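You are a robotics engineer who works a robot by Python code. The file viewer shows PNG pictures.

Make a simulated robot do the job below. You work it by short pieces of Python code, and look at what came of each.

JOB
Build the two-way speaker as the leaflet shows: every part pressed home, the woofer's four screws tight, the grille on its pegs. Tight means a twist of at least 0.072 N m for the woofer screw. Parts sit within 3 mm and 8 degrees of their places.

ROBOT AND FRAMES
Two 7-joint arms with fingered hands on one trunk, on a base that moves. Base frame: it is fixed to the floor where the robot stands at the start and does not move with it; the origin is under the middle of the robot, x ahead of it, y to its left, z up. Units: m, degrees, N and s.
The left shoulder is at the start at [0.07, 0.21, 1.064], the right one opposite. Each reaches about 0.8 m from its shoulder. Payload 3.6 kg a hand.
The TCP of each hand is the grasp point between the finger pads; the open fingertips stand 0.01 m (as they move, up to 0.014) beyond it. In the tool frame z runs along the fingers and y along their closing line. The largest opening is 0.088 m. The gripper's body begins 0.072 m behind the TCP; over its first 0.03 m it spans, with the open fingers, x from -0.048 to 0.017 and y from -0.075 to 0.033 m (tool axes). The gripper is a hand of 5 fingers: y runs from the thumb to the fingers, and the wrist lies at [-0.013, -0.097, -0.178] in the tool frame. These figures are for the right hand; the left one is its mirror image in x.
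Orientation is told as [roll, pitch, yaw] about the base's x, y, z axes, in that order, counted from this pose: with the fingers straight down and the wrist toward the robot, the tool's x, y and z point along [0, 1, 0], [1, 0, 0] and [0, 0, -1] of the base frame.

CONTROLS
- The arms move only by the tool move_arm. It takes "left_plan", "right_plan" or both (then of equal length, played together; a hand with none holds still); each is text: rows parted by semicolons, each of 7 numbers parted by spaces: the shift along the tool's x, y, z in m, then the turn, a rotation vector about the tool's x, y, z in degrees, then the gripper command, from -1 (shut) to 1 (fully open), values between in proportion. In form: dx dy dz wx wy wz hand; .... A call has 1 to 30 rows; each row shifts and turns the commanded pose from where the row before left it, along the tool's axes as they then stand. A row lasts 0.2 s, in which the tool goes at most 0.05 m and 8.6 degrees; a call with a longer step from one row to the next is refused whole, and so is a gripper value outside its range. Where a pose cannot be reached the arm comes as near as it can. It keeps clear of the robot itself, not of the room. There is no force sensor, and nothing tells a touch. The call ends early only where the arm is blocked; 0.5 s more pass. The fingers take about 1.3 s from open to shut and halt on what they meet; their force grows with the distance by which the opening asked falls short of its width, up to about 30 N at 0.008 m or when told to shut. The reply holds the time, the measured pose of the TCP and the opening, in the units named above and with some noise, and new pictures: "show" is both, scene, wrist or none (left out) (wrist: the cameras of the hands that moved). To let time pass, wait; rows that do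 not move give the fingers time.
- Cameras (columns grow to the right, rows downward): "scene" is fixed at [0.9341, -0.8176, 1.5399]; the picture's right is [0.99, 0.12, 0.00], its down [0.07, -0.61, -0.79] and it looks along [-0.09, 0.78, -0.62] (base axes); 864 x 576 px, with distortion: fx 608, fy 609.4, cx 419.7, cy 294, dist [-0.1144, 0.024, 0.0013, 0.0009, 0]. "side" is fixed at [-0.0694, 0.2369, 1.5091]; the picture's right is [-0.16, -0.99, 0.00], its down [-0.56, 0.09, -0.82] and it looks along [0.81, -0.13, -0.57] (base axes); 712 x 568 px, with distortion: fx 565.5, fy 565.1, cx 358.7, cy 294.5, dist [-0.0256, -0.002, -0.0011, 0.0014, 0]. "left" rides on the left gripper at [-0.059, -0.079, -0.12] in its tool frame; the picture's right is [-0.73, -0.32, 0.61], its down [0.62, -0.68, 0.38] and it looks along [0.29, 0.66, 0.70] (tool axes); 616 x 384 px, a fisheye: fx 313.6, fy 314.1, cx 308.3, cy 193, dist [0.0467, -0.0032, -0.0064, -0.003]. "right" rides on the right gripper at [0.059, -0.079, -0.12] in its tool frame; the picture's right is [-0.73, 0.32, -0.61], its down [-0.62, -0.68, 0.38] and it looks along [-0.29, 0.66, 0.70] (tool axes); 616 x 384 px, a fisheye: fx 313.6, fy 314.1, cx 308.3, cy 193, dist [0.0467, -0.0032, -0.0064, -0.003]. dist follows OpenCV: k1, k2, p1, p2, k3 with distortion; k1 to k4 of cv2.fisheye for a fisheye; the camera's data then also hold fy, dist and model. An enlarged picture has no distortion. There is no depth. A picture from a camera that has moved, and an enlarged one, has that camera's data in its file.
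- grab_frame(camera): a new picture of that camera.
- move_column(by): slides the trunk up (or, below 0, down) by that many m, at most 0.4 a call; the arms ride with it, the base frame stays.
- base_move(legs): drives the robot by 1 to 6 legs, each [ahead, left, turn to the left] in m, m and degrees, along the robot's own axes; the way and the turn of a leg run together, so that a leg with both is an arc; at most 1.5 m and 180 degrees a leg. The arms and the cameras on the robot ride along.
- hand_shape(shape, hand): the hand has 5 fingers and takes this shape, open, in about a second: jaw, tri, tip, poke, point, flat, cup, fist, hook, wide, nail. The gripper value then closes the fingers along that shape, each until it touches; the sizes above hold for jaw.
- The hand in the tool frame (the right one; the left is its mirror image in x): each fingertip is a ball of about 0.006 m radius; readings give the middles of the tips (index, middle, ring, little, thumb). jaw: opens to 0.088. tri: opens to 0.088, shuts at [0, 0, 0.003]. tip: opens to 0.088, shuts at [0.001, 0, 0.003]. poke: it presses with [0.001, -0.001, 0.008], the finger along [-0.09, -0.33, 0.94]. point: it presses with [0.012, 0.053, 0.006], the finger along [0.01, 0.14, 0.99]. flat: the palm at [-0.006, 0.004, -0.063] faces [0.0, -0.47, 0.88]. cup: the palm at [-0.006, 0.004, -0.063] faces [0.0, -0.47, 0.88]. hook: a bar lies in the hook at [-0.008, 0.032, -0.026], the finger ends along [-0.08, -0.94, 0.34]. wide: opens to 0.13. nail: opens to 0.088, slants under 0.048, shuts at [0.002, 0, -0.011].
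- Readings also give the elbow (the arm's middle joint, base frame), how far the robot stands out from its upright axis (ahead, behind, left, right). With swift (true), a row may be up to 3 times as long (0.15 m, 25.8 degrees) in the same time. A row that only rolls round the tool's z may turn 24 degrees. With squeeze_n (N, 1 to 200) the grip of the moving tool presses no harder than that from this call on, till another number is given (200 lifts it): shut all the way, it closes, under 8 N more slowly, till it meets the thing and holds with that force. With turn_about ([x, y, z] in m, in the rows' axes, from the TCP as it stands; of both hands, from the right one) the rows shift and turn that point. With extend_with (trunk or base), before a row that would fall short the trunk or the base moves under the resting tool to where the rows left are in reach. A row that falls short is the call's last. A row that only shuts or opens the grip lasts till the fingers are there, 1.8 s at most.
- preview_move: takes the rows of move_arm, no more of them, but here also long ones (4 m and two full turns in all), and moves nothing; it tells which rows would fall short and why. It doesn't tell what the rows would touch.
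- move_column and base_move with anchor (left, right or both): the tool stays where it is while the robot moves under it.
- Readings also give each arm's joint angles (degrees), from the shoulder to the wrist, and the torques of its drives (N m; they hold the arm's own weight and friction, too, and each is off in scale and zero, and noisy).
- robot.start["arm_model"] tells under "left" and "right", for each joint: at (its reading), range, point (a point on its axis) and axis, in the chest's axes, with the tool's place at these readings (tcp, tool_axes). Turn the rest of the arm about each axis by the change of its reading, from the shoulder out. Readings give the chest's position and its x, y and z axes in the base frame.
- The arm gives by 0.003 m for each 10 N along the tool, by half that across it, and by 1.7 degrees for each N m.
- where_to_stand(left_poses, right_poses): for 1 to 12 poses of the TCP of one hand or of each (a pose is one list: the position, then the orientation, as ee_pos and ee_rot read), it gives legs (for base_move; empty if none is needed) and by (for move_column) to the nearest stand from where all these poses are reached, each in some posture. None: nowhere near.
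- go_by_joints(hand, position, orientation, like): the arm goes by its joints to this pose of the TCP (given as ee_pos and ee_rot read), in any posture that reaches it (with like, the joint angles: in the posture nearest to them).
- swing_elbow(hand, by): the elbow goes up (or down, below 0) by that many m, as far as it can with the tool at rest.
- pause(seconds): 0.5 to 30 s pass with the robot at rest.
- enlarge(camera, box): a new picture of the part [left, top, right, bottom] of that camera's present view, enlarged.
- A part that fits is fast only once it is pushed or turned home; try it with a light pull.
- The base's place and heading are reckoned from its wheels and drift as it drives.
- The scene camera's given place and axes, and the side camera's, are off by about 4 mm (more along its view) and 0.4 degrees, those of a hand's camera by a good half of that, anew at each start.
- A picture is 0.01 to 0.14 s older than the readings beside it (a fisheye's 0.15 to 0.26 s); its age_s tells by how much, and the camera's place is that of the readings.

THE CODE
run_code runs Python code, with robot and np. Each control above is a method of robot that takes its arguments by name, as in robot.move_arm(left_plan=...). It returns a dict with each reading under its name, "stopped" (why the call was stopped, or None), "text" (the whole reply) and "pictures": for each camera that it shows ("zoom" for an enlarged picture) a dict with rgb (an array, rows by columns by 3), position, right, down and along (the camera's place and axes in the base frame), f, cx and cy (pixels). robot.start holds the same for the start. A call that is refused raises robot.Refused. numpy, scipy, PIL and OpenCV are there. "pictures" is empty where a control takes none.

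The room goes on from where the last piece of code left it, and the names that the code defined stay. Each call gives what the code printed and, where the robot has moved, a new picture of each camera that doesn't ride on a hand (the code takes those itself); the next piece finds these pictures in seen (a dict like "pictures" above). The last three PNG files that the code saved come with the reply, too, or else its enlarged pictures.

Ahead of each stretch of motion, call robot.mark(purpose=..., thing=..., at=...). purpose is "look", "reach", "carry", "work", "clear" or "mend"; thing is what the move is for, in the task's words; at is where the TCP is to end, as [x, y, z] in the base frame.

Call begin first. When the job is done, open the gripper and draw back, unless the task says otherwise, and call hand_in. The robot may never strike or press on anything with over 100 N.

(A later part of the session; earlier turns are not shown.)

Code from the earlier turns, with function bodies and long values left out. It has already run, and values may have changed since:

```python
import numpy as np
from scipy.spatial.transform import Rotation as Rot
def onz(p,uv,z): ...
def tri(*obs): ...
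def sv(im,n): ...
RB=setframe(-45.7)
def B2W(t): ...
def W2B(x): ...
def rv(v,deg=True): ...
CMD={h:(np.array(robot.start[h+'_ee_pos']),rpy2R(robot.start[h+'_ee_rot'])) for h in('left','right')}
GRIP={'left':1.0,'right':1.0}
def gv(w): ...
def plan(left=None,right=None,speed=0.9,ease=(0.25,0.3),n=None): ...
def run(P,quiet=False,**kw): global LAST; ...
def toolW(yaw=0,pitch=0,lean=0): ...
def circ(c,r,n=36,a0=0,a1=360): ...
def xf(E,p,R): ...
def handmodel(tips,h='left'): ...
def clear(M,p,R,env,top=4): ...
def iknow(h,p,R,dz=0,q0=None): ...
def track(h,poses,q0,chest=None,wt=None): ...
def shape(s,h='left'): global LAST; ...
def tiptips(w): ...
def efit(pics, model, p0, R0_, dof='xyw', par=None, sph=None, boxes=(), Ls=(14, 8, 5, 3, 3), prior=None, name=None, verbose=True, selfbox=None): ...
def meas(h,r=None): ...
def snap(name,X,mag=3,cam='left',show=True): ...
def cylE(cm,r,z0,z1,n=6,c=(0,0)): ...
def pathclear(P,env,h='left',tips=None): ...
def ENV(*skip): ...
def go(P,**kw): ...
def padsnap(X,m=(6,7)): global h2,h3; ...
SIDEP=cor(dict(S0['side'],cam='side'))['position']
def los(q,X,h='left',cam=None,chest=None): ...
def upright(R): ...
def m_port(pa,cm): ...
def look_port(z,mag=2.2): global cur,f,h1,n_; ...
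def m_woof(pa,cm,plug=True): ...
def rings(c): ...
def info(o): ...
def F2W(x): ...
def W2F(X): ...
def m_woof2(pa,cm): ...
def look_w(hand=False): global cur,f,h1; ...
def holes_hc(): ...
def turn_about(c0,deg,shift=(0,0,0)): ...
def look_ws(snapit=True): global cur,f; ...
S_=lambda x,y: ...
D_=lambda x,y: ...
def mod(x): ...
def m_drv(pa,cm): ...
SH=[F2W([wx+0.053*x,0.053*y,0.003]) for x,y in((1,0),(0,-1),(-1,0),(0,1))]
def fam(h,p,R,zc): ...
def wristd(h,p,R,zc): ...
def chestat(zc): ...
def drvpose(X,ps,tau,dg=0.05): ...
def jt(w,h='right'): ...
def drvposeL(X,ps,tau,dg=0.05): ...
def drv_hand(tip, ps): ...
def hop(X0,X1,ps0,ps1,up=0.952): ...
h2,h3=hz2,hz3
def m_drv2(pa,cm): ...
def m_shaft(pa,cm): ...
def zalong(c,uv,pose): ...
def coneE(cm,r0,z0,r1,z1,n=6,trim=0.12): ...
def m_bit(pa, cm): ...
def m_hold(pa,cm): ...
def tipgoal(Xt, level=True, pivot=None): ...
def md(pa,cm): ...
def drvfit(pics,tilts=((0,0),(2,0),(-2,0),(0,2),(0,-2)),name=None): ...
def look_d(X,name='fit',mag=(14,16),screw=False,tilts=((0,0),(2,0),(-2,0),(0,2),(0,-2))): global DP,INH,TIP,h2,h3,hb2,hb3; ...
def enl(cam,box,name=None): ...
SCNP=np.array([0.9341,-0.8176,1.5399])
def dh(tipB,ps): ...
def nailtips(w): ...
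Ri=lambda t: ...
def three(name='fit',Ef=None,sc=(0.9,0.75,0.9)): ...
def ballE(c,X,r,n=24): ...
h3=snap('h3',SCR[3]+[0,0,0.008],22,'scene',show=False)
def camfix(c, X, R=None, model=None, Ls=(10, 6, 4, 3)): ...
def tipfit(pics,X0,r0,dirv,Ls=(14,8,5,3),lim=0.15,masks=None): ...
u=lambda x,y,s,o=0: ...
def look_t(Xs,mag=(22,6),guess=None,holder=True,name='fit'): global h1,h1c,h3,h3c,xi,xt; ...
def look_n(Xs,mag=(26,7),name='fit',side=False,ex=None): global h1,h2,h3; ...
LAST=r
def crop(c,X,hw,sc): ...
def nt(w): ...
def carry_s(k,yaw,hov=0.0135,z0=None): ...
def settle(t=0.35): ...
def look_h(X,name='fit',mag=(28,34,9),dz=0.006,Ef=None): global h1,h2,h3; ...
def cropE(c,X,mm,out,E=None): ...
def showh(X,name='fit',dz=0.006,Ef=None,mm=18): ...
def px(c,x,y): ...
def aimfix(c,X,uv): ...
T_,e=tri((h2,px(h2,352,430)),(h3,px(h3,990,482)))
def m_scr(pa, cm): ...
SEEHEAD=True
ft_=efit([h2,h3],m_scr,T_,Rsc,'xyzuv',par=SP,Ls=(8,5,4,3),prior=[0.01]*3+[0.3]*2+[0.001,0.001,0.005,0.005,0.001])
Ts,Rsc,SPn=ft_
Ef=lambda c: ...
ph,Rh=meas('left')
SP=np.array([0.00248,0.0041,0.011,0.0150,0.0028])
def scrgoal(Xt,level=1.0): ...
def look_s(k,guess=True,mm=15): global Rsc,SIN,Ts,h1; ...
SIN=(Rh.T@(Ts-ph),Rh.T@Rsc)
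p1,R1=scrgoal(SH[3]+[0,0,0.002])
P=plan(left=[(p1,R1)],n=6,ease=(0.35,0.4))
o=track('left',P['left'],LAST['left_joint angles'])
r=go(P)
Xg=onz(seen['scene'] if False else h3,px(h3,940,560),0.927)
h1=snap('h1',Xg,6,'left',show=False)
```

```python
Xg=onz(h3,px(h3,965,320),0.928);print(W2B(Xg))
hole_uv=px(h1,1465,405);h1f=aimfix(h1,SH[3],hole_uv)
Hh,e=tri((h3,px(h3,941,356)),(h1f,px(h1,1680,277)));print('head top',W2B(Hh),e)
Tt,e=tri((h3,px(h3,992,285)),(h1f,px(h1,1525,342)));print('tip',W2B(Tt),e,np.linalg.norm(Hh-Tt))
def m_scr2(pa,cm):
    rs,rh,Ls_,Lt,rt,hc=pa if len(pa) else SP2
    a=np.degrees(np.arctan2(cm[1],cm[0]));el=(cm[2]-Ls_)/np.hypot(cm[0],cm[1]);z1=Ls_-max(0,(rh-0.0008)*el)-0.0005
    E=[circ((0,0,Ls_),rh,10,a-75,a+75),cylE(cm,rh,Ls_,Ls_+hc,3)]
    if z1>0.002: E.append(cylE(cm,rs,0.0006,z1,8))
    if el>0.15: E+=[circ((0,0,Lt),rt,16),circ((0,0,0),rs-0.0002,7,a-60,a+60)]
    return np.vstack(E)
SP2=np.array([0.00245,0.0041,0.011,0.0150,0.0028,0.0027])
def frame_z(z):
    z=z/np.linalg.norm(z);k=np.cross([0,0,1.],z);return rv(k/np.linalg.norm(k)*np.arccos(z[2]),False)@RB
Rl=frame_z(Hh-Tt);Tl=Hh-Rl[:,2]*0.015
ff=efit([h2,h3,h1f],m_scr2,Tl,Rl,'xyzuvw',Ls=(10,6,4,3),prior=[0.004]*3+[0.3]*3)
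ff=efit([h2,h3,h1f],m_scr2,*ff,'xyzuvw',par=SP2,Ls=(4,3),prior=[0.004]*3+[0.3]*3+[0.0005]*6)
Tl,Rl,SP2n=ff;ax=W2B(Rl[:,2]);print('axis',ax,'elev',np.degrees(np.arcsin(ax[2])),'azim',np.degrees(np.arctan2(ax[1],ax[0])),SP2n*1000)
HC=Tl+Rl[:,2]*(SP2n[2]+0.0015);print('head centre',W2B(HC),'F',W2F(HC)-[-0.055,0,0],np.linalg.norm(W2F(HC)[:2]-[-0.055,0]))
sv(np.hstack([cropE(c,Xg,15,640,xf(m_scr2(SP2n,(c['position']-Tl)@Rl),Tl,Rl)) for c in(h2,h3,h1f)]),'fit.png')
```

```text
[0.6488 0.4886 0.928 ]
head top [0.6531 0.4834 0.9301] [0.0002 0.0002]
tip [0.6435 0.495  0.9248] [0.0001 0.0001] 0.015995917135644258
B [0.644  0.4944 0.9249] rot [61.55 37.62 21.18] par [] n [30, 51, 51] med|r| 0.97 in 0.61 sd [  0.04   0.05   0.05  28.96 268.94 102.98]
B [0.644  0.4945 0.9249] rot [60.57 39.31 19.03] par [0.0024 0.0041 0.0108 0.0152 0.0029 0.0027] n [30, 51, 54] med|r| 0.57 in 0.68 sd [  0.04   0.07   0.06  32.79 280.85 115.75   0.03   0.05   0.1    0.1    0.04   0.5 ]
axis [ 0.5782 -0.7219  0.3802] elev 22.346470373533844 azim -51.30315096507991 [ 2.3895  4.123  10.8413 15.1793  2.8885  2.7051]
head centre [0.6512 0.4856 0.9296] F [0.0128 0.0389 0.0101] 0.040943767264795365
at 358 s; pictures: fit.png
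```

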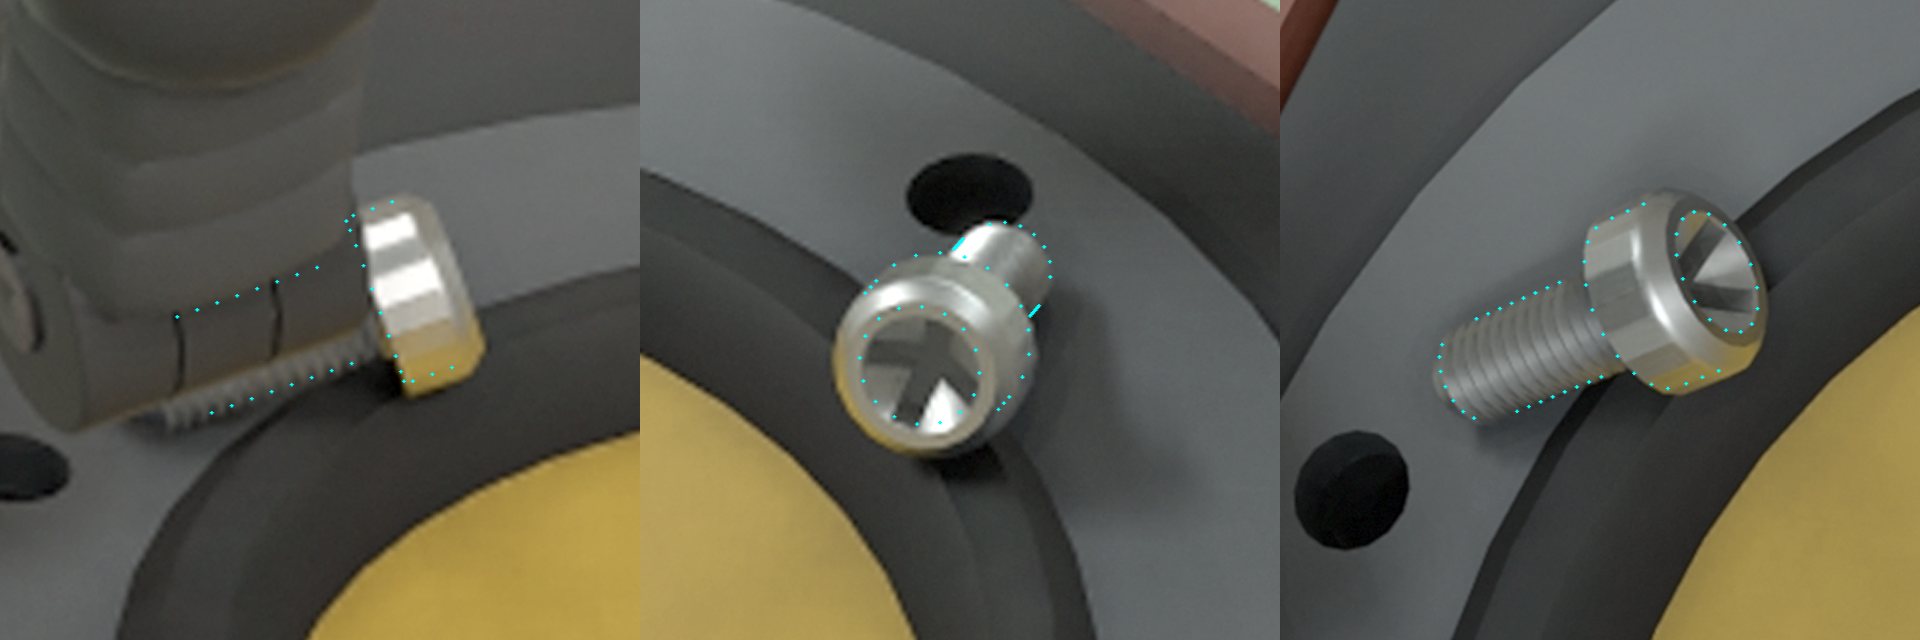

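```python
HC=B2W(np.array([0.6514,0.4853,0.9295]));AXL=Rl[:,2].copy()
envw={k:v for k,v in ENV('tw','port','woofer').items()}
Mt=handmodel(tiptips(0.012))
for lam in(15,22,30):
    Rp=toolW(-51.3,0,lam);pp=HC+[0,0,0.0007]-Rp@[0,0,0.003]
    q,e,pts=iknow('left',pp,Rp);print('pick',lam,np.round(q),e,np.round(W2B(pts[3]),2),'los',los(q,HC),clear(Mt,pp,Rp,{k:v for k,v in envw.items() if k!='wooferin'},3),'axis in tool',np.round(AXL@Rp,3))
    for yaw in(-75,-60,-51,-35,-20):
        Rq=toolW(yaw,0,lam-67.7);pq=SH[3]+[0,0,0.0123-0.004]-Rq@[0,0,0.003]
        q2,e,pts=iknow('left',pq,Rq,q0=q)
        pm=np.vstack([v for v in Mt.values()]);Xw=pq+pm[:,:3]@Rq.T
        def lh(cam,X):
            d=(cam-X)/np.linalg.norm(cam-X);t=np.clip((Xw-X)@d,0,1);return round(float((np.linalg.norm(Xw-X-np.outer(t,d),axis=1)-pm[:,3]).min()*1000),1)
        print('   place',yaw,np.round(q2),round(e,4),np.round(W2B(pts[3]),2),'los',los(q2,SH[3]),'hand-los side',lh(SIDEP,SH[3]-[0,0,0.002]),'scene',lh(SCNP,SH[3]-[0,0,0.002]),clear(Mt,pq,Rq,{k:v for k,v in envw.items() if k!='wooferin'},3))
```

```text
pick 15 [ 41.  58. -95. 120.  -4. -57.  63.] 7.877418008045674e-06 [0.34 0.41 1.25] los 35 [(5.0, 'index', 'baffle'), (5.0, 'thumb', 'baffle'), (7.5, 'thumb', 'plug')] axis in tool [-0.795 -0.    -0.607]
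   place -75 [  71.   38. -146.   60.   20.   63.   94.] 0.0002 [0.45 0.49 1.29] los 62 hand-los side -3.0 scene 3.4 [(5.4, 'thumb', 'baffle'), (5.6, 'index', 'baffle'), (12.5, 'index', 'backrim')]
   place -60 [  73.   44. -146.   71.   32.   52.   89.] 0.0001 [0.41 0.48 1.3 ] los 48 hand-los side -3.7 scene 5.6 [(5.4, 'thumb', 'baffle'), (5.6, 'index', 'baffle'), (10.5, 'index', 'backrim')]
   place -51 [  72.   49. -145.   77.   40.   46.   84.] 0.0 [0.39 0.48 1.3 ] los 38 hand-los side -3.7 scene 6.7 [(5.4, 'thumb', 'baffle'), (5.6, 'index', 'baffle'), (9.5, 'index', 'backrim')]
   place -35 [ 42.  64. -99.  88.  23.  26.  92.] 0.0 [0.32 0.41 1.27] los 16 hand-los side -4.0 scene 8.2 [(5.4, 'thumb', 'baffle'), (5.6, 'index', 'baffle'), (8.0, 'index', 'backrim')]
   place -20 [ -4.  60. -44.  96. -10.  11. 115.] 0.0001 [0.29 0.32 1.22] los -27 hand-los side -20.5 scene 6.9 [(5.2, 'little', 'backrim'), (5.4, 'thumb', 'baffle'), (5.6, 'index', 'baffle')]
pick 22 [ 40.  54. -96. 120.  -8. -65.  62.] 0.00011407009663886962 [0.35 0.42 1.23] los 39 [(5.0, 'index', 'baffle'), (5.0, 'thumb', 'baffle'), (6.0, 'thumb', 'plug')] axis in tool [-0.715 -0.    -0.699]
   place -75 [  75.   41. -145.   69.   16.   53.   91.] 0.0 [0.43 0.49 1.31] los 59 hand-los side -3.0 scene 3.4 [(5.4, 'thumb', 'baffle'), (5.6, 'index', 'baffle'), (12.8, 'index', 'backrim')]
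   place -60 [  76.   48. -145.   79.   29.   42.   86.] 0.0 [0.4  0.48 1.31] los 45 hand-los side -3.7 scene 5.6 [(5.4, 'thumb', 'baffle'), (5.6, 'index', 'baffle'), (10.6, 'index', 'backrim')]
   place -51 [  75.   51. -144.   84.   40.   36.   78.] 0.0 [0.38 0.47 1.32] los 35 hand-los side -3.2 scene 6.7 [(5.4, 'thumb', 'baffle'), (5.6, 'index', 'baffle'), (9.5, 'index', 'backrim')]
   place -35 [ 40.  66. -95.  94.  18.  16.  91.] 0.0 [0.31 0.4  1.27] los 13 hand-los side -2.3 scene 8.2 [(5.4, 'thumb', 'baffle'), (5.6, 'index', 'baffle'), (8.0, 'index', 'backrim')]
   place -20 [  0.  63. -49. 101. -20.   1. 124.] 0.0 [0.28 0.33 1.23] los -15 hand-los side -23.4 scene 6.9 [(5.4, 'thumb', 'baffle'), (5.6, 'index', 'baffle'), (7.2, 'index', 'backrim')]
pick 30 [ 39.  51. -98. 119. -14. -74.  60.] 2.5247857333678707e-05 [0.37 0.42 1.22] los 40 [(4.3, 'thumb', 'plug'), (4.9, 'thumb', 'baffle'), (5.0, 'index', 'baffle')] axis in tool [-0.611 -0.    -0.792]
   place -75 [  79.   45. -145.   78.   13.   41.   88.] 0.0 [0.41 0.49 1.32] los 55 hand-los side -3.0 scene 3.4 [(5.5, 'thumb', 'baffle'), (5.6, 'index', 'baffle'), (12.8, 'index', 'backrim')]
   place -60 [  80.   50. -147.   87.   32.   31.   78.] 0.0 [0.39 0.48 1.33] los 41 hand-los side -3.6 scene 5.6 [(5.5, 'thumb', 'baffle'), (5.6, 'index', 'baffle'), (10.6, 'index', 'backrim')]
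   place -51 [  77.   55. -142.   91.   41.   24.   70.] 0.0 [0.37 0.47 1.33] los 32 hand-los side -2.7 scene 6.7 [(5.5, 'thumb', 'baffle'), (5.6, 'index', 'baffle'), (9.5, 'index', 'backrim')]
   place -35 [ 39.  67. -92. 100.  15.   5.  90.] 0.0 [0.3  0.4  1.28] los 12 hand-los side -0.4 scene 8.2 [(5.5, 'thumb', 'baffle'), (5.6, 'index', 'baffle'), (8.0, 'index', 'backrim')]
   place -20 [ 14.  67. -66. 106. -20. -10. 125.] 0.0 [0.28 0.36 1.25] los -6 hand-los side -11.9 scene 6.9 [(5.5, 'thumb', 'baffle'), (5.6, 'index', 'baffle'), (7.2, 'index', 'backrim')]
at 358 s; pictures: none, as the robot has not moved
```

```python
pc,Rc=CMD['left'];OFFN=meas('left')[0]-pc;Rp=toolW(-51.3,0,22)
pp=HC+[0,0,0.0007]-Rp@[0,0,0.003]
robot.mark(purpose='mend',thing='woofer screw that slipped onto the woofer',at=pp.round(4).tolist())
P=plan(left=[(pc+[0,0,0.014],Rc),(pp+[0,0,0.034]-OFFN,Rp)],speed=0.8)
o=track('left',P['left'],LAST['left_joint angles']);print(info(o))
r=go(P,squeeze_n=2)
r=shape('tip');GRIP['left']=1.0
OFFN=meas('left')[0]-CMD['left'][0];t1=pp+[0,0,0.0125]-OFFN
P=plan(left=[(t1+[0,0,0.012],Rp,gv(0.030)),(t1,Rp,gv(0.014))],n=8,ease=(0.15,0.3))
print([round((x[2]+1)*44) for x in P['left']],pathclear(P,envw,tips=tiptips))
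r=run(P);print(r['left_fingertips'],r['left_width'])
settle(0.6)
def look_p(X,dz=0.005,mm=22,E=None):
    global h1
    padsnap(X+[0,0,dz],(22,26));h1=snap('h1',X+[0,0,dz],7,'left',show=False)
    sv(np.hstack([cropE(c,X+[0,0,dz],mm,640,E(c) if E else None) for c in(h2,h3,h1)]),'fit.png')
ph,Rh=meas('left');ft=np.array(r['left_fingertips'])
look_p(HC,dz=0.008,E=lambda c:np.vstack([ballE(c,ph+Rh@ft[0],0.0058),ballE(c,ph+Rh@ft[4],0.0065),xf(m_scr2(SP2n,(c['position']-Tl)@Rl),Tl,Rl)]))
```

```text
n8 [43, 57, -96, 127, -4, -69, 59] err0.1 q6[-69,-38] dq6 q4max127
left B [0.6512 0.4841 0.9657] err mm [-0.   1.4 -4. ] rot err [0.06 0.16 0.36] w 0.0 q [43.4, 57.3, -96.6, 126.5, -4.8, -68.6, 60.3] elbow [0.34 0.42 1.25]
t 360.5 chest z 1.3901 stopped None
tip 0.0777 [[-0.0003, 0.0468, 0.0031], [0.0078, -0.0038, -0.0403], [0.0209, -0.0059, -0.0469], [0.0315, -0.0062, -0.0532], [-0.0003, -0.0478, 0.0017]] 361.4
[75, 54, 33, 27, 23, 19, 15, 14] ((15.6, 'index', 'wooferin'), 7)
left B [0.6528 0.4863 0.9469] err mm [ 0.5  3.3 -2.7] rot err [0.02 0.21 0.38] w 0.0163 q [41.5, 55.6, -96.7, 122.7, -6.9, -66.6, 61.5] elbow [0.35 0.42 1.24]
t 364.1 chest z 1.3901 stopped None
[[-0.0004, 0.0141, 0.0034], [0.0073, -0.0027, -0.0397], [0.0202, -0.0057, -0.0462], [0.0302, -0.0071, -0.0518], [-0.0009, -0.0143, 0.0021]] 0.0163
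at 364 s; pictures: scene, side, fit.png
```

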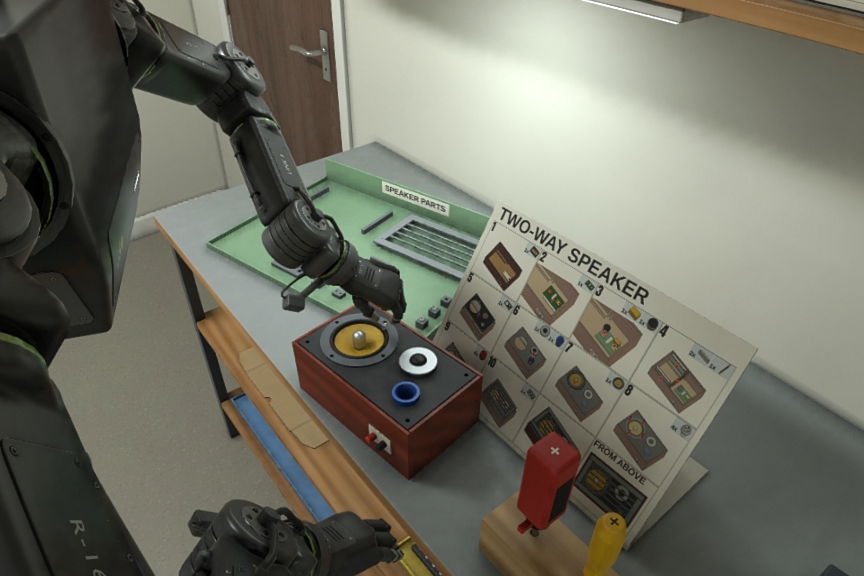

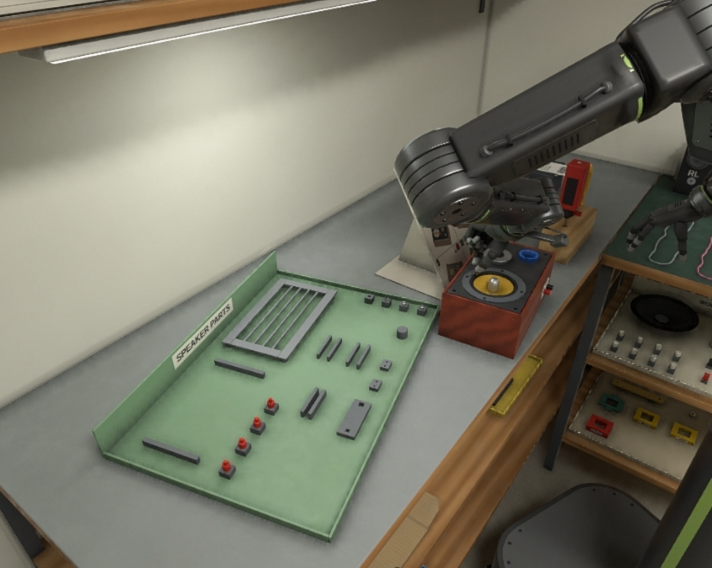

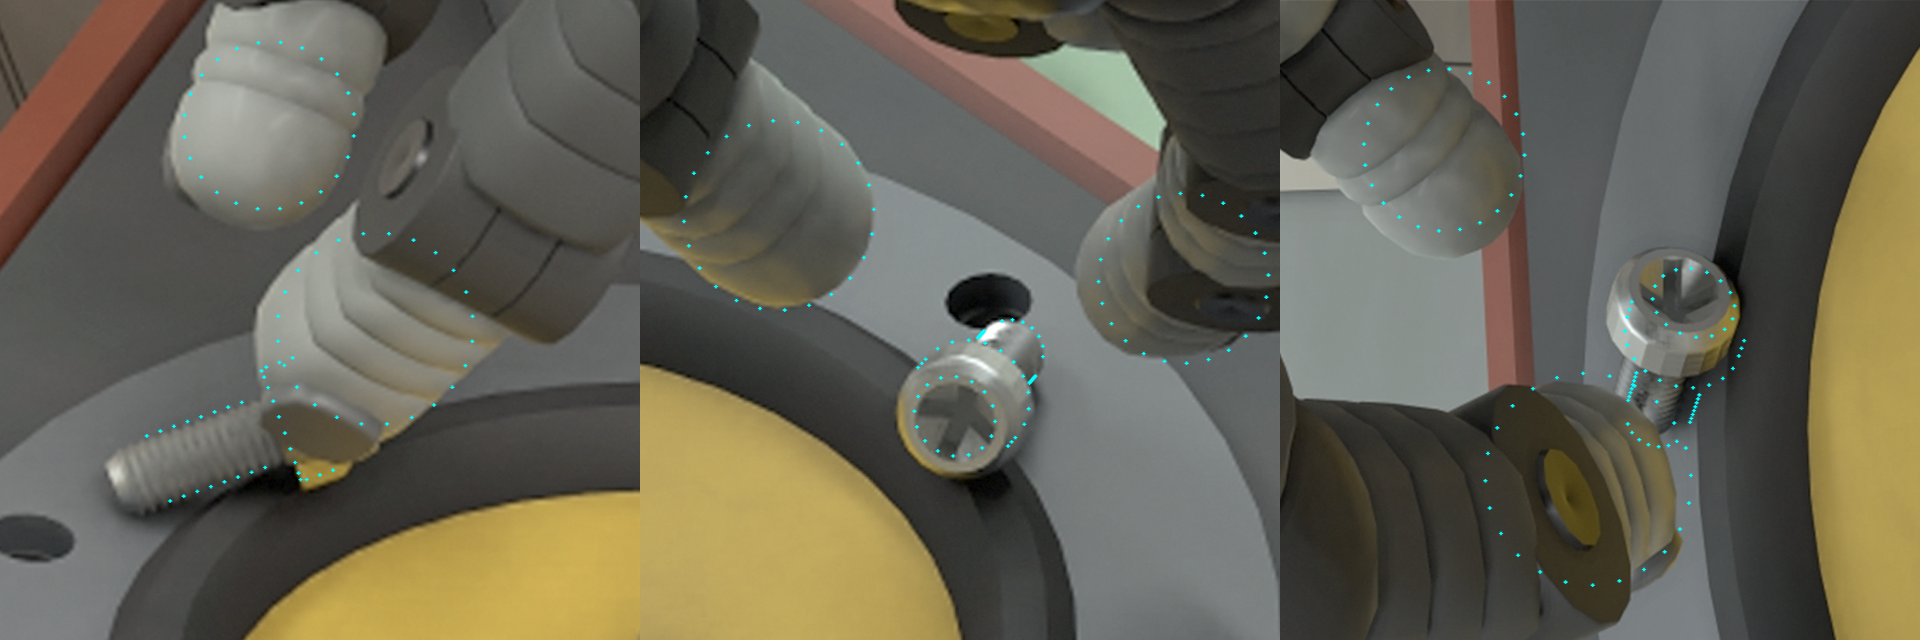

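```python
h1f=aimfix(h1,Tl+Rl[:,2]*SP2n[3],px(h1,1676,289))
def balls(pt,pi,pics):
    out=[]
    for nm,pp_,r0,dv in(('thumb',pt,0.0065,1),('index',pi,0.0059,-1)):
        X,e=tri(*[(c,px(c,*uv)) for c,uv in zip(pics,pp_) if uv is not None])
        x=tipfit([c for c,uv in zip(pics,pp_) if uv is not None],X,r0,Rh@[0,0.6*dv,0.8],Ls=(6,4,3),lim=0.05)
        print(nm,'tri',np.round((X-ph)@Rh*1000,2),np.round(e*1000,2),'fit',np.round((x[0][:3]-ph)@Rh*1000,2),round(x[0][3]*1000,2),x[1],round(float(x[2]),2));out.append(x[0])
    return out
BT,BI=balls([(351,335),(779,212),(1577,481)],[(262,140),(1163,272),(1447,181)],[h2,h3,h1f])
sv(np.hstack([cropE(c,HC+[0,0,0.008],22,640,np.vstack([ballE(c,BT[:3],BT[3]),ballE(c,BI[:3],BI[3])])) for c in(h2,h3,h1f)]),'fit.png')
FS=np.stack([AXL,Rp[:,1],np.cross(AXL,Rp[:,1])],1);print(W2B(FS[:,2]))
print('thumb rel head (axis, closing, up)',np.round((BT[:3]-HC)@FS*1000,2),'index',np.round((BI[:3]-HC)@FS*1000,2))
```

```text
thumb tri [  0.04 -14.58   3.36] [0.47 0.13 0.35] fit [  0.32 -14.82   3.71] 6.54 [12, 19, 15] 0.87
index tri [ 0.37 11.9   4.46] [0.76 0.47 0.97] fit [ 0.41 12.43  4.05] 6.08 [19, 17, 11] 0.42
[-0.2377  0.2967  0.9249]
thumb rel head (axis, closing, up) [  3.94 -13.13  13.68] index [ 3.44 14.12 13.5 ]
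at 364 s; pictures: fit.png
```

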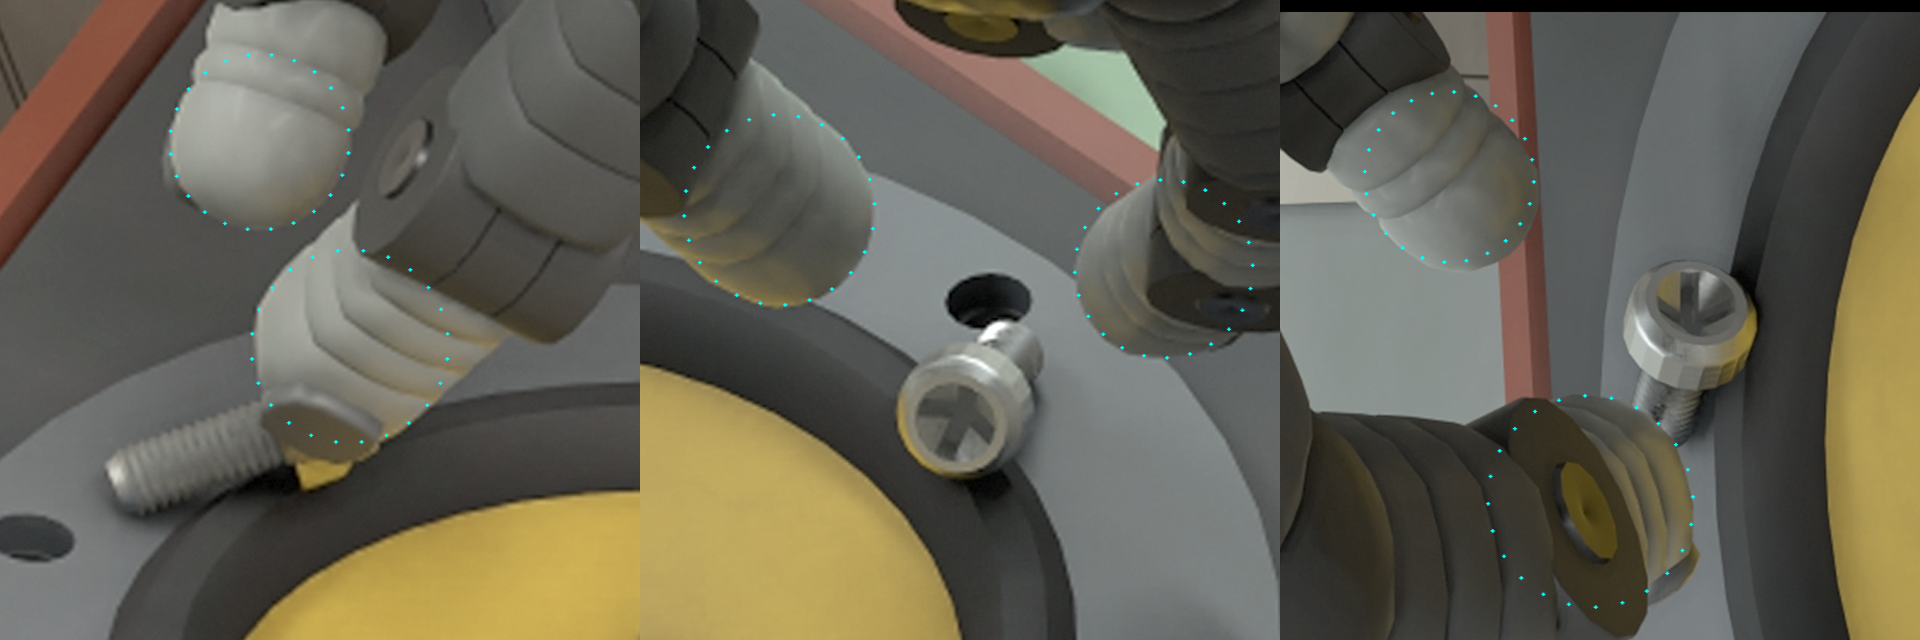

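```python
def midpt(): 
    d=(BI[:3]-BT[:3]);d/=np.linalg.norm(d);return ((BT[:3]+d*BT[3])+(BI[:3]-d*BI[3]))/2
BTt=(BT[:3]-ph)@Rh;BIt=(BI[:3]-ph)@Rh
dv=HC+FS[:,2]*0.0008-midpt();pc,Rc=CMD['left'];print(W2B(dv))
P=plan(left=[(pc+dv*[1,1,0.45],Rc),(pc+dv,Rc)],n=4,ease=(0.2,0.5))
r=go(P);print(r['left_fingertips'],r['left_width'])
def look_b(X,dz=0.002,mm=19,gw=0,E=None):
    global BT,BI,ph,Rh,h1,BTt,BIt
    settle(0.4);ph,Rh=meas('left')
    padsnap(X+[0,0,dz],(22,26));h1=snap('h1',X+[0,0,dz],7,'left',show=False)
    BT=tipfit([h2,h3],ph+Rh@(BTt+[0,gw,0]),0.0065,Rh@[0,0.6,0.8],Ls=(8,5,3),lim=0.05)[0];BI=tipfit([h2,h3],ph+Rh@(BIt-[0,gw,0]),0.0060,Rh@[0,-0.6,0.8],Ls=(8,5,3),lim=0.05)[0]
    print('in tool',np.round((BT[:3]-ph)@Rh*1000,2),np.round((BI[:3]-ph)@Rh*1000,2),np.round([BT[3]*1000,BI[3]*1000],2))
    sv(np.hstack([cropE(c,X+[0,0,dz],mm,640,np.vstack([ballE(c,BT[:3],BT[3]),ballE(c,BI[:3],BI[3])]+([E(c)] if E else []))) for c in(h2,h3,h1)]),'fit.png')
Escr=lambda c:xf(m_scr2(SP2n,(c['position']-Tl)@Rl),Tl,Rl)
look_b(HC,E=Escr)
print('thumb rel head (axis, closing, up)',np.round((BT[:3]-HC)@FS*1000,2),'index',np.round((BI[:3]-HC)@FS*1000,2),'mid',np.round((midpt()-HC)@FS*1000,2),'by arm',np.round((ph+Rh@BTt-HC)@FS*1000,2),np.round((ph+Rh@BIt-HC)@FS*1000,2))
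```

```text
[ 0.0003 -0.0016 -0.0132]
left B [0.6522 0.484  0.9334] err mm [-0.4  2.5 -2.9] rot err [0.03 0.13 0.34] w 0.0163 q [40.2, 54.4, -96.8, 120.4, -8.5, -65.7, 62.4] elbow [0.35 0.42 1.23]
t 365.4 chest z 1.3901 stopped None
[[-0.0004, 0.0141, 0.0034], [0.0073, -0.0027, -0.0397], [0.0202, -0.0057, -0.0462], [0.0307, -0.0068, -0.052], [-0.0009, -0.0143, 0.0021]] 0.0163
in tool [  0.53 -14.01   5.06] [-0.13 12.65  2.82] [5.66 6.7 ]
thumb rel head (axis, closing, up) [ -0.92 -14.2   -0.2 ] index [ 0.95 12.47  0.96] mid [-0.02 -1.39  0.36] by arm [  0.18 -15.     0.61] [-0.29 12.25  0.46]
at 365 s; pictures: scene, side, fit.png
```

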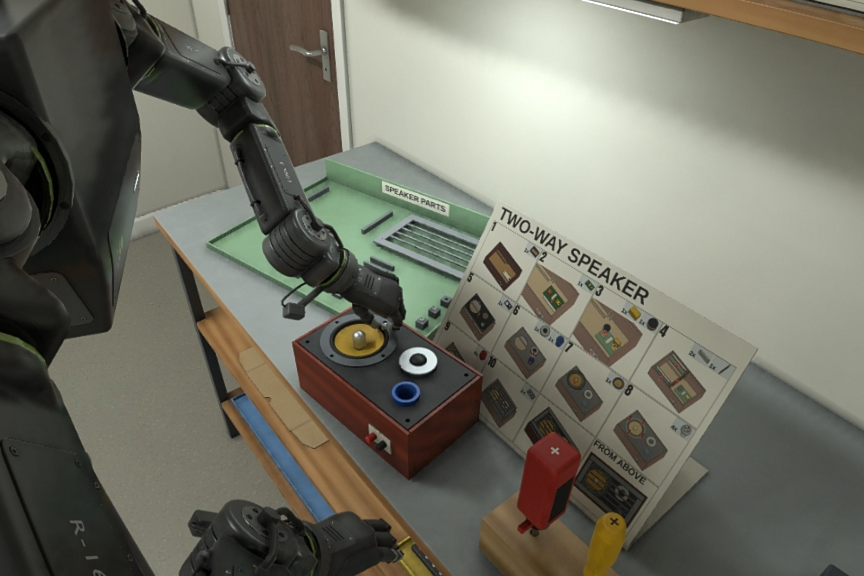

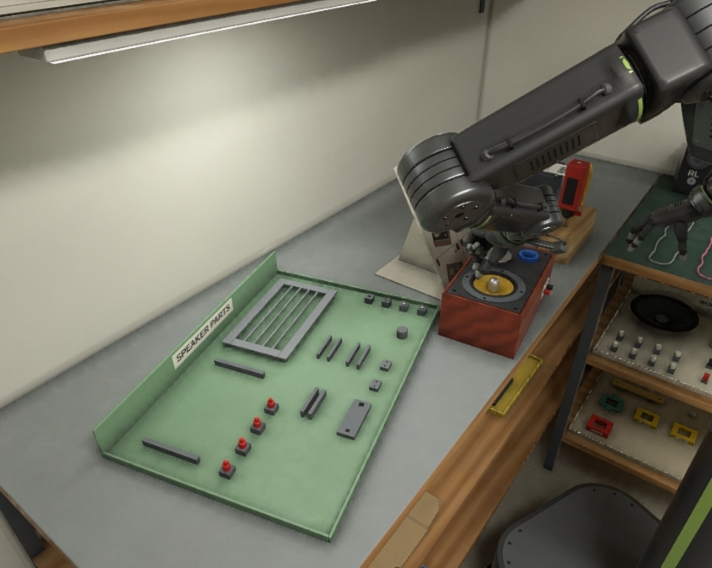

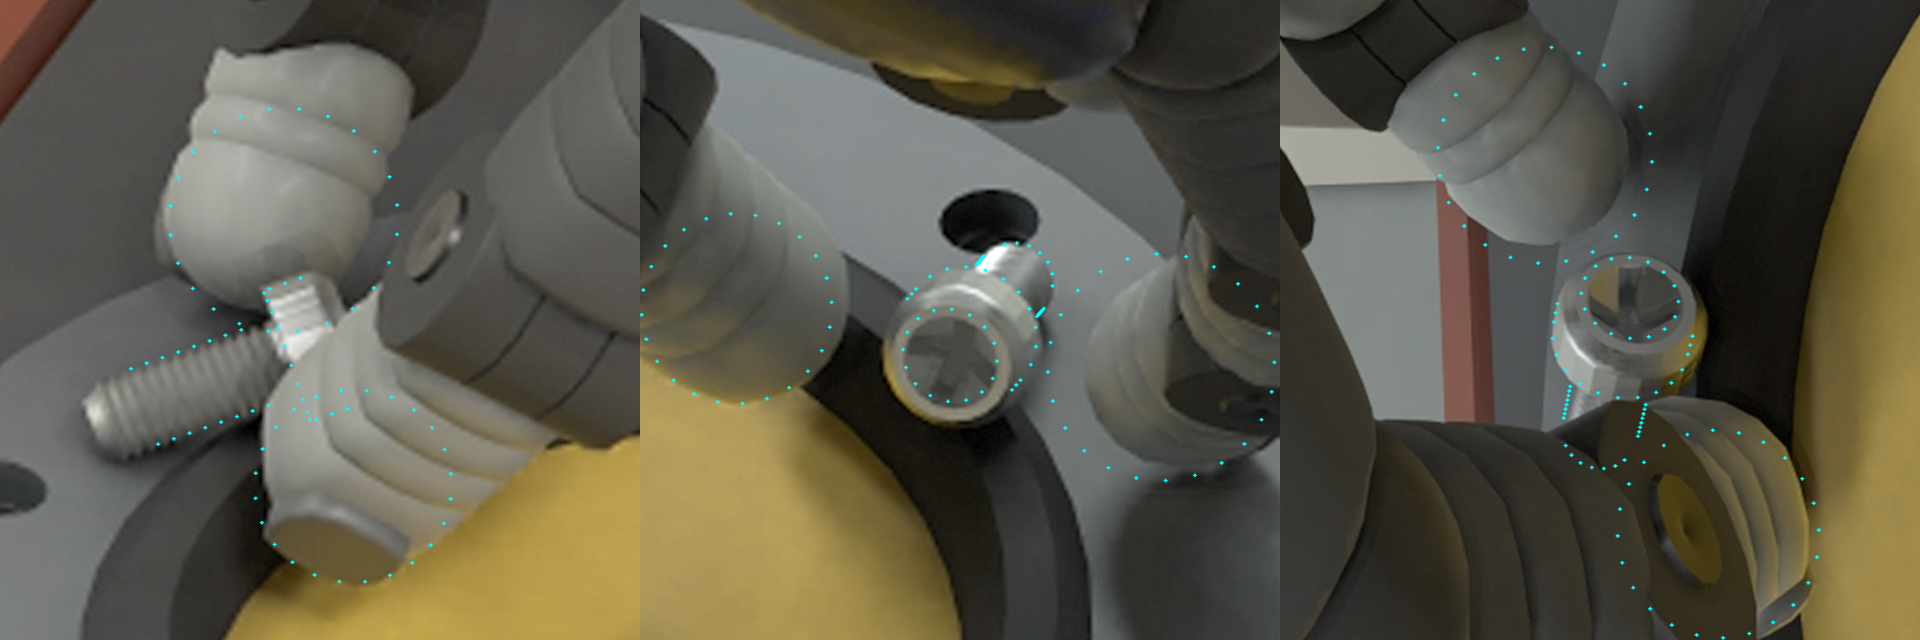

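```python
h1f=aimfix(h1,Tl+Rl[:,2]*SP2n[3],px(h1,1632,302))
BT,BI=balls([(372,462),(739,294),(1695,515)],[(268,208),(1186,365),(1540,158)],[h2,h3,h1f])
sv(np.hstack([cropE(c,HC+[0,0,0.002],19,640,np.vstack([ballE(c,BT[:3],BT[3]),ballE(c,BI[:3],BI[3])])) for c in(h2,h3,h1f)]),'fit.png')
print('thumb rel head (axis, closing, up)',np.round((BT[:3]-HC)@FS*1000,2),'index',np.round((BI[:3]-HC)@FS*1000,2),'mid',np.round((midpt()-HC)@FS*1000,2))
```

```text
thumb tri [  0.31 -13.44   3.07] [0.45 0.2  0.37] fit [  0.45 -13.37   2.47] 6.59 [13, 18, 17] 0.67
index tri [ 0.51 13.81  3.27] [0.27 0.19 0.34] fit [ 0.5  14.21  3.29] 5.97 [19, 19, 19] 0.66
thumb rel head (axis, closing, up) [  0.95 -13.56   1.59] index [ 0.17 14.03  1.07] mid [0.55 0.55 1.33]
at 365 s; pictures: fit.png
```

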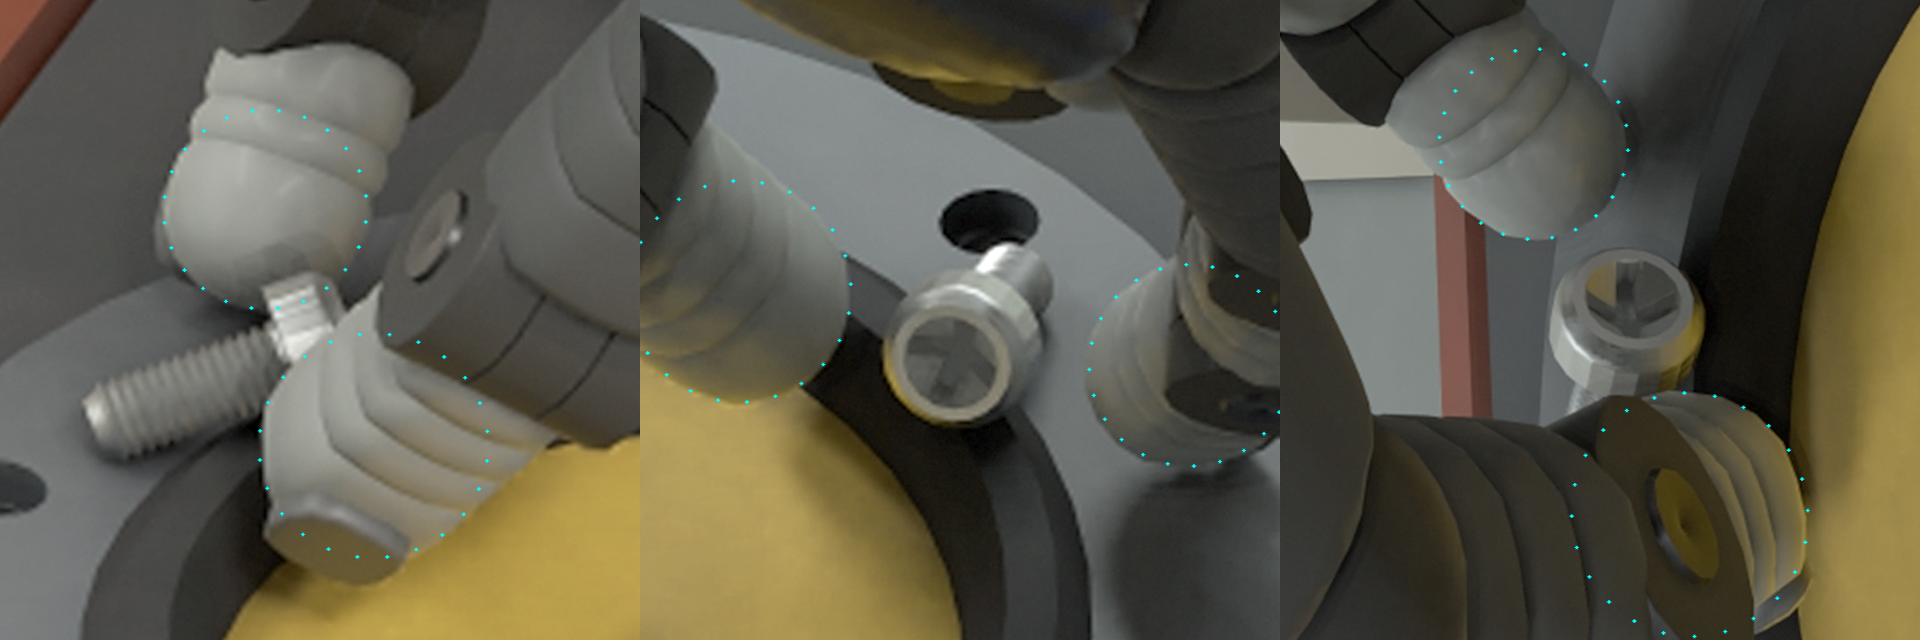

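```python
BTt=(BT[:3]-ph)@Rh;BIt=(BI[:3]-ph)@Rh
pc,Rc=CMD['left'];p1=pc+[0,0,-0.0011]
r=run({'left':[(p1,Rc,GRIP['left']),(p1,Rc,GRIP['left']),(p1,Rc,-1.0)]},squeeze_n=2);GRIP['left']=-1.0;print(r['left_fingertips'],r['left_width'])
settle(0.5);ph,Rh=meas('left')
look_p(HC,dz=0.002,mm=19,E=Escr)
```

```text
left B [0.6536 0.485  0.9344] err mm [ 1.   3.6 -0.9] rot err [0.23 0.02 0.26] w 0.0025 q [40.1, 54.3, -96.8, 120.3, -8.7, -65.6, 62.5] elbow [0.35 0.42 1.23]
t 367.0 chest z 1.3897 stopped None
[[-0.0013, 0.0082, 0.0037], [0.0078, -0.0034, -0.0416], [0.0209, -0.0068, -0.048], [0.0309, -0.0064, -0.0543], [-0.0002, -0.0105, 0.003]] 0.0025
at 367 s; pictures: scene, side, fit.png
```

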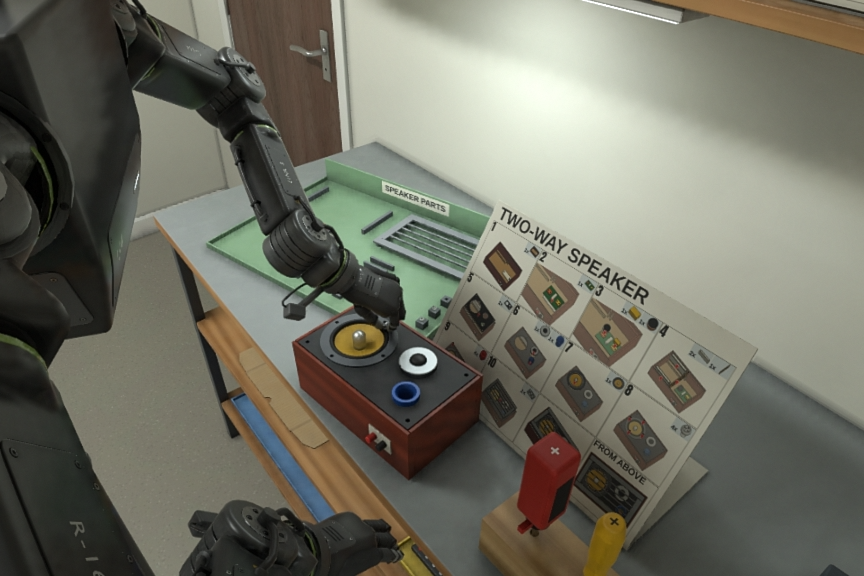

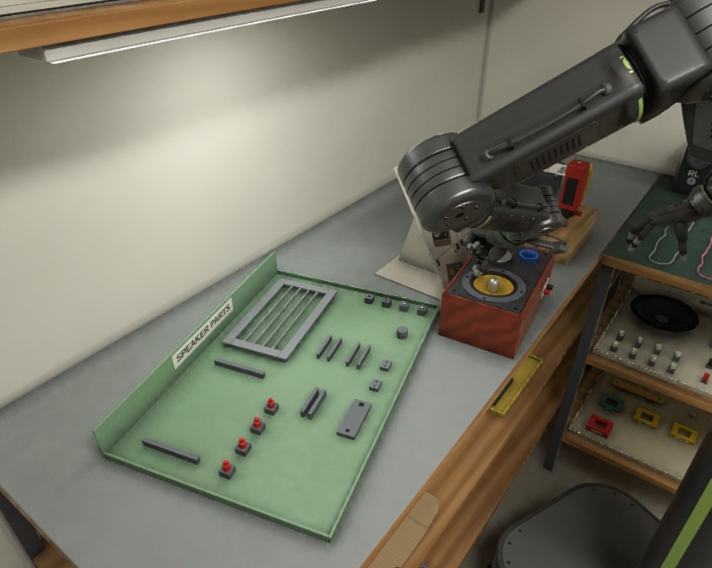

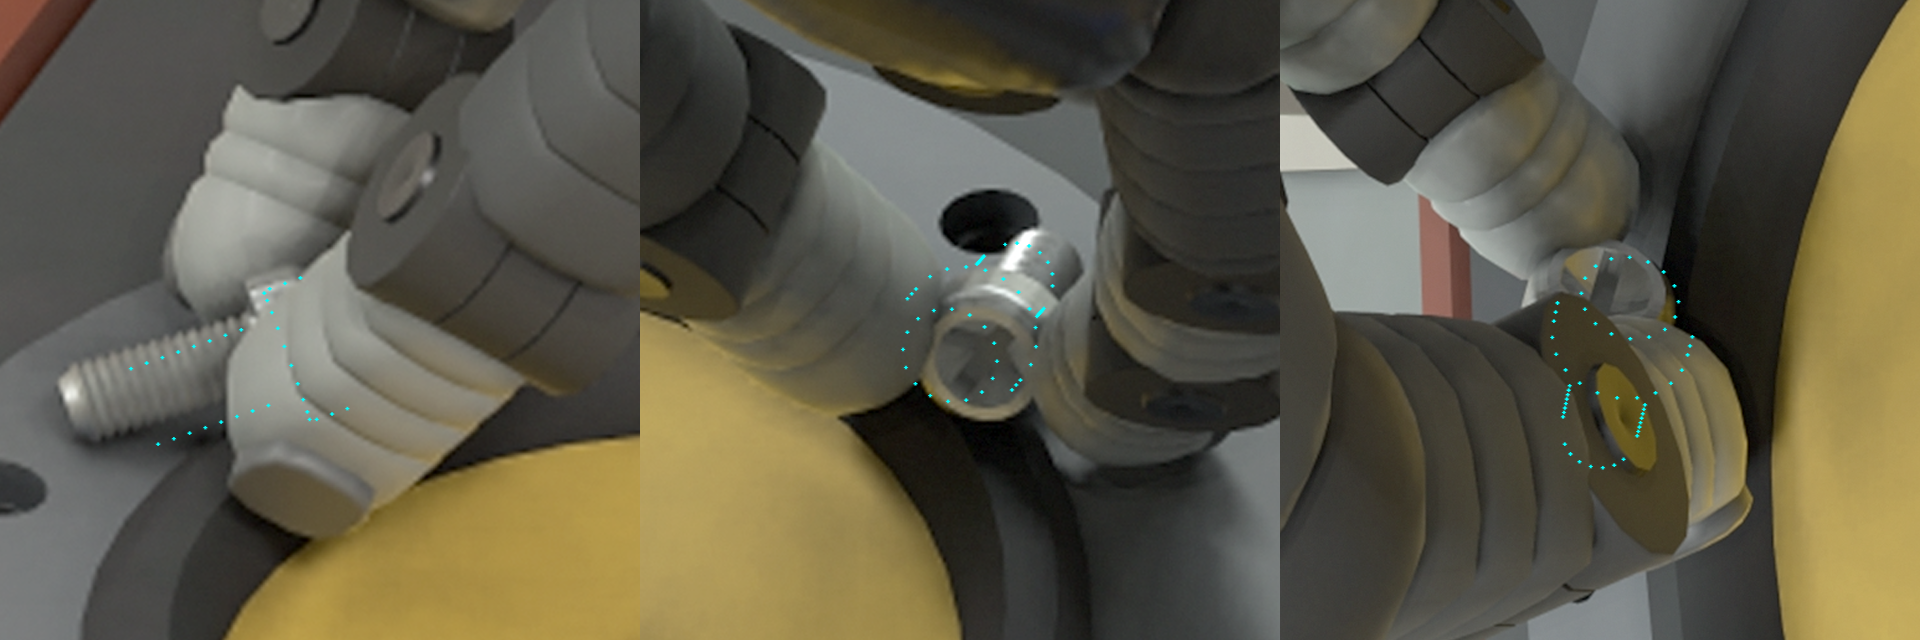

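```python
pc,Rc=CMD['left']
r=run({'left':[(pc+[0,0,0.002],Rc,-1.0),(pc+[0,0,0.005],Rc,-1.0),(pc+[0,0,0.006],Rc,-1.0)]});print(r['left_fingertips'],r['left_width'])
settle(0.5);ph,Rh=meas('left')
look_p(HC+[0,0,0.004],dz=0.0,mm=19)
```

```text
left B [0.6524 0.4832 0.9376] err mm [-0.2  1.8 -3.7] rot err [-0.03  0.14  0.33] w 0.003 q [41.6, 54.7, -98.1, 121.3, -8.0, -66.3, 62.9] elbow [0.35 0.42 1.24]
t 368.0 chest z 1.3895 stopped None
[[-0.0013, 0.0082, 0.0037], [0.0078, -0.0034, -0.0416], [0.0213, -0.0068, -0.0488], [0.0309, -0.0064, -0.0543], [-0.0002, -0.0105, 0.003]] 0.003
at 368 s; pictures: scene, side, fit.png
```

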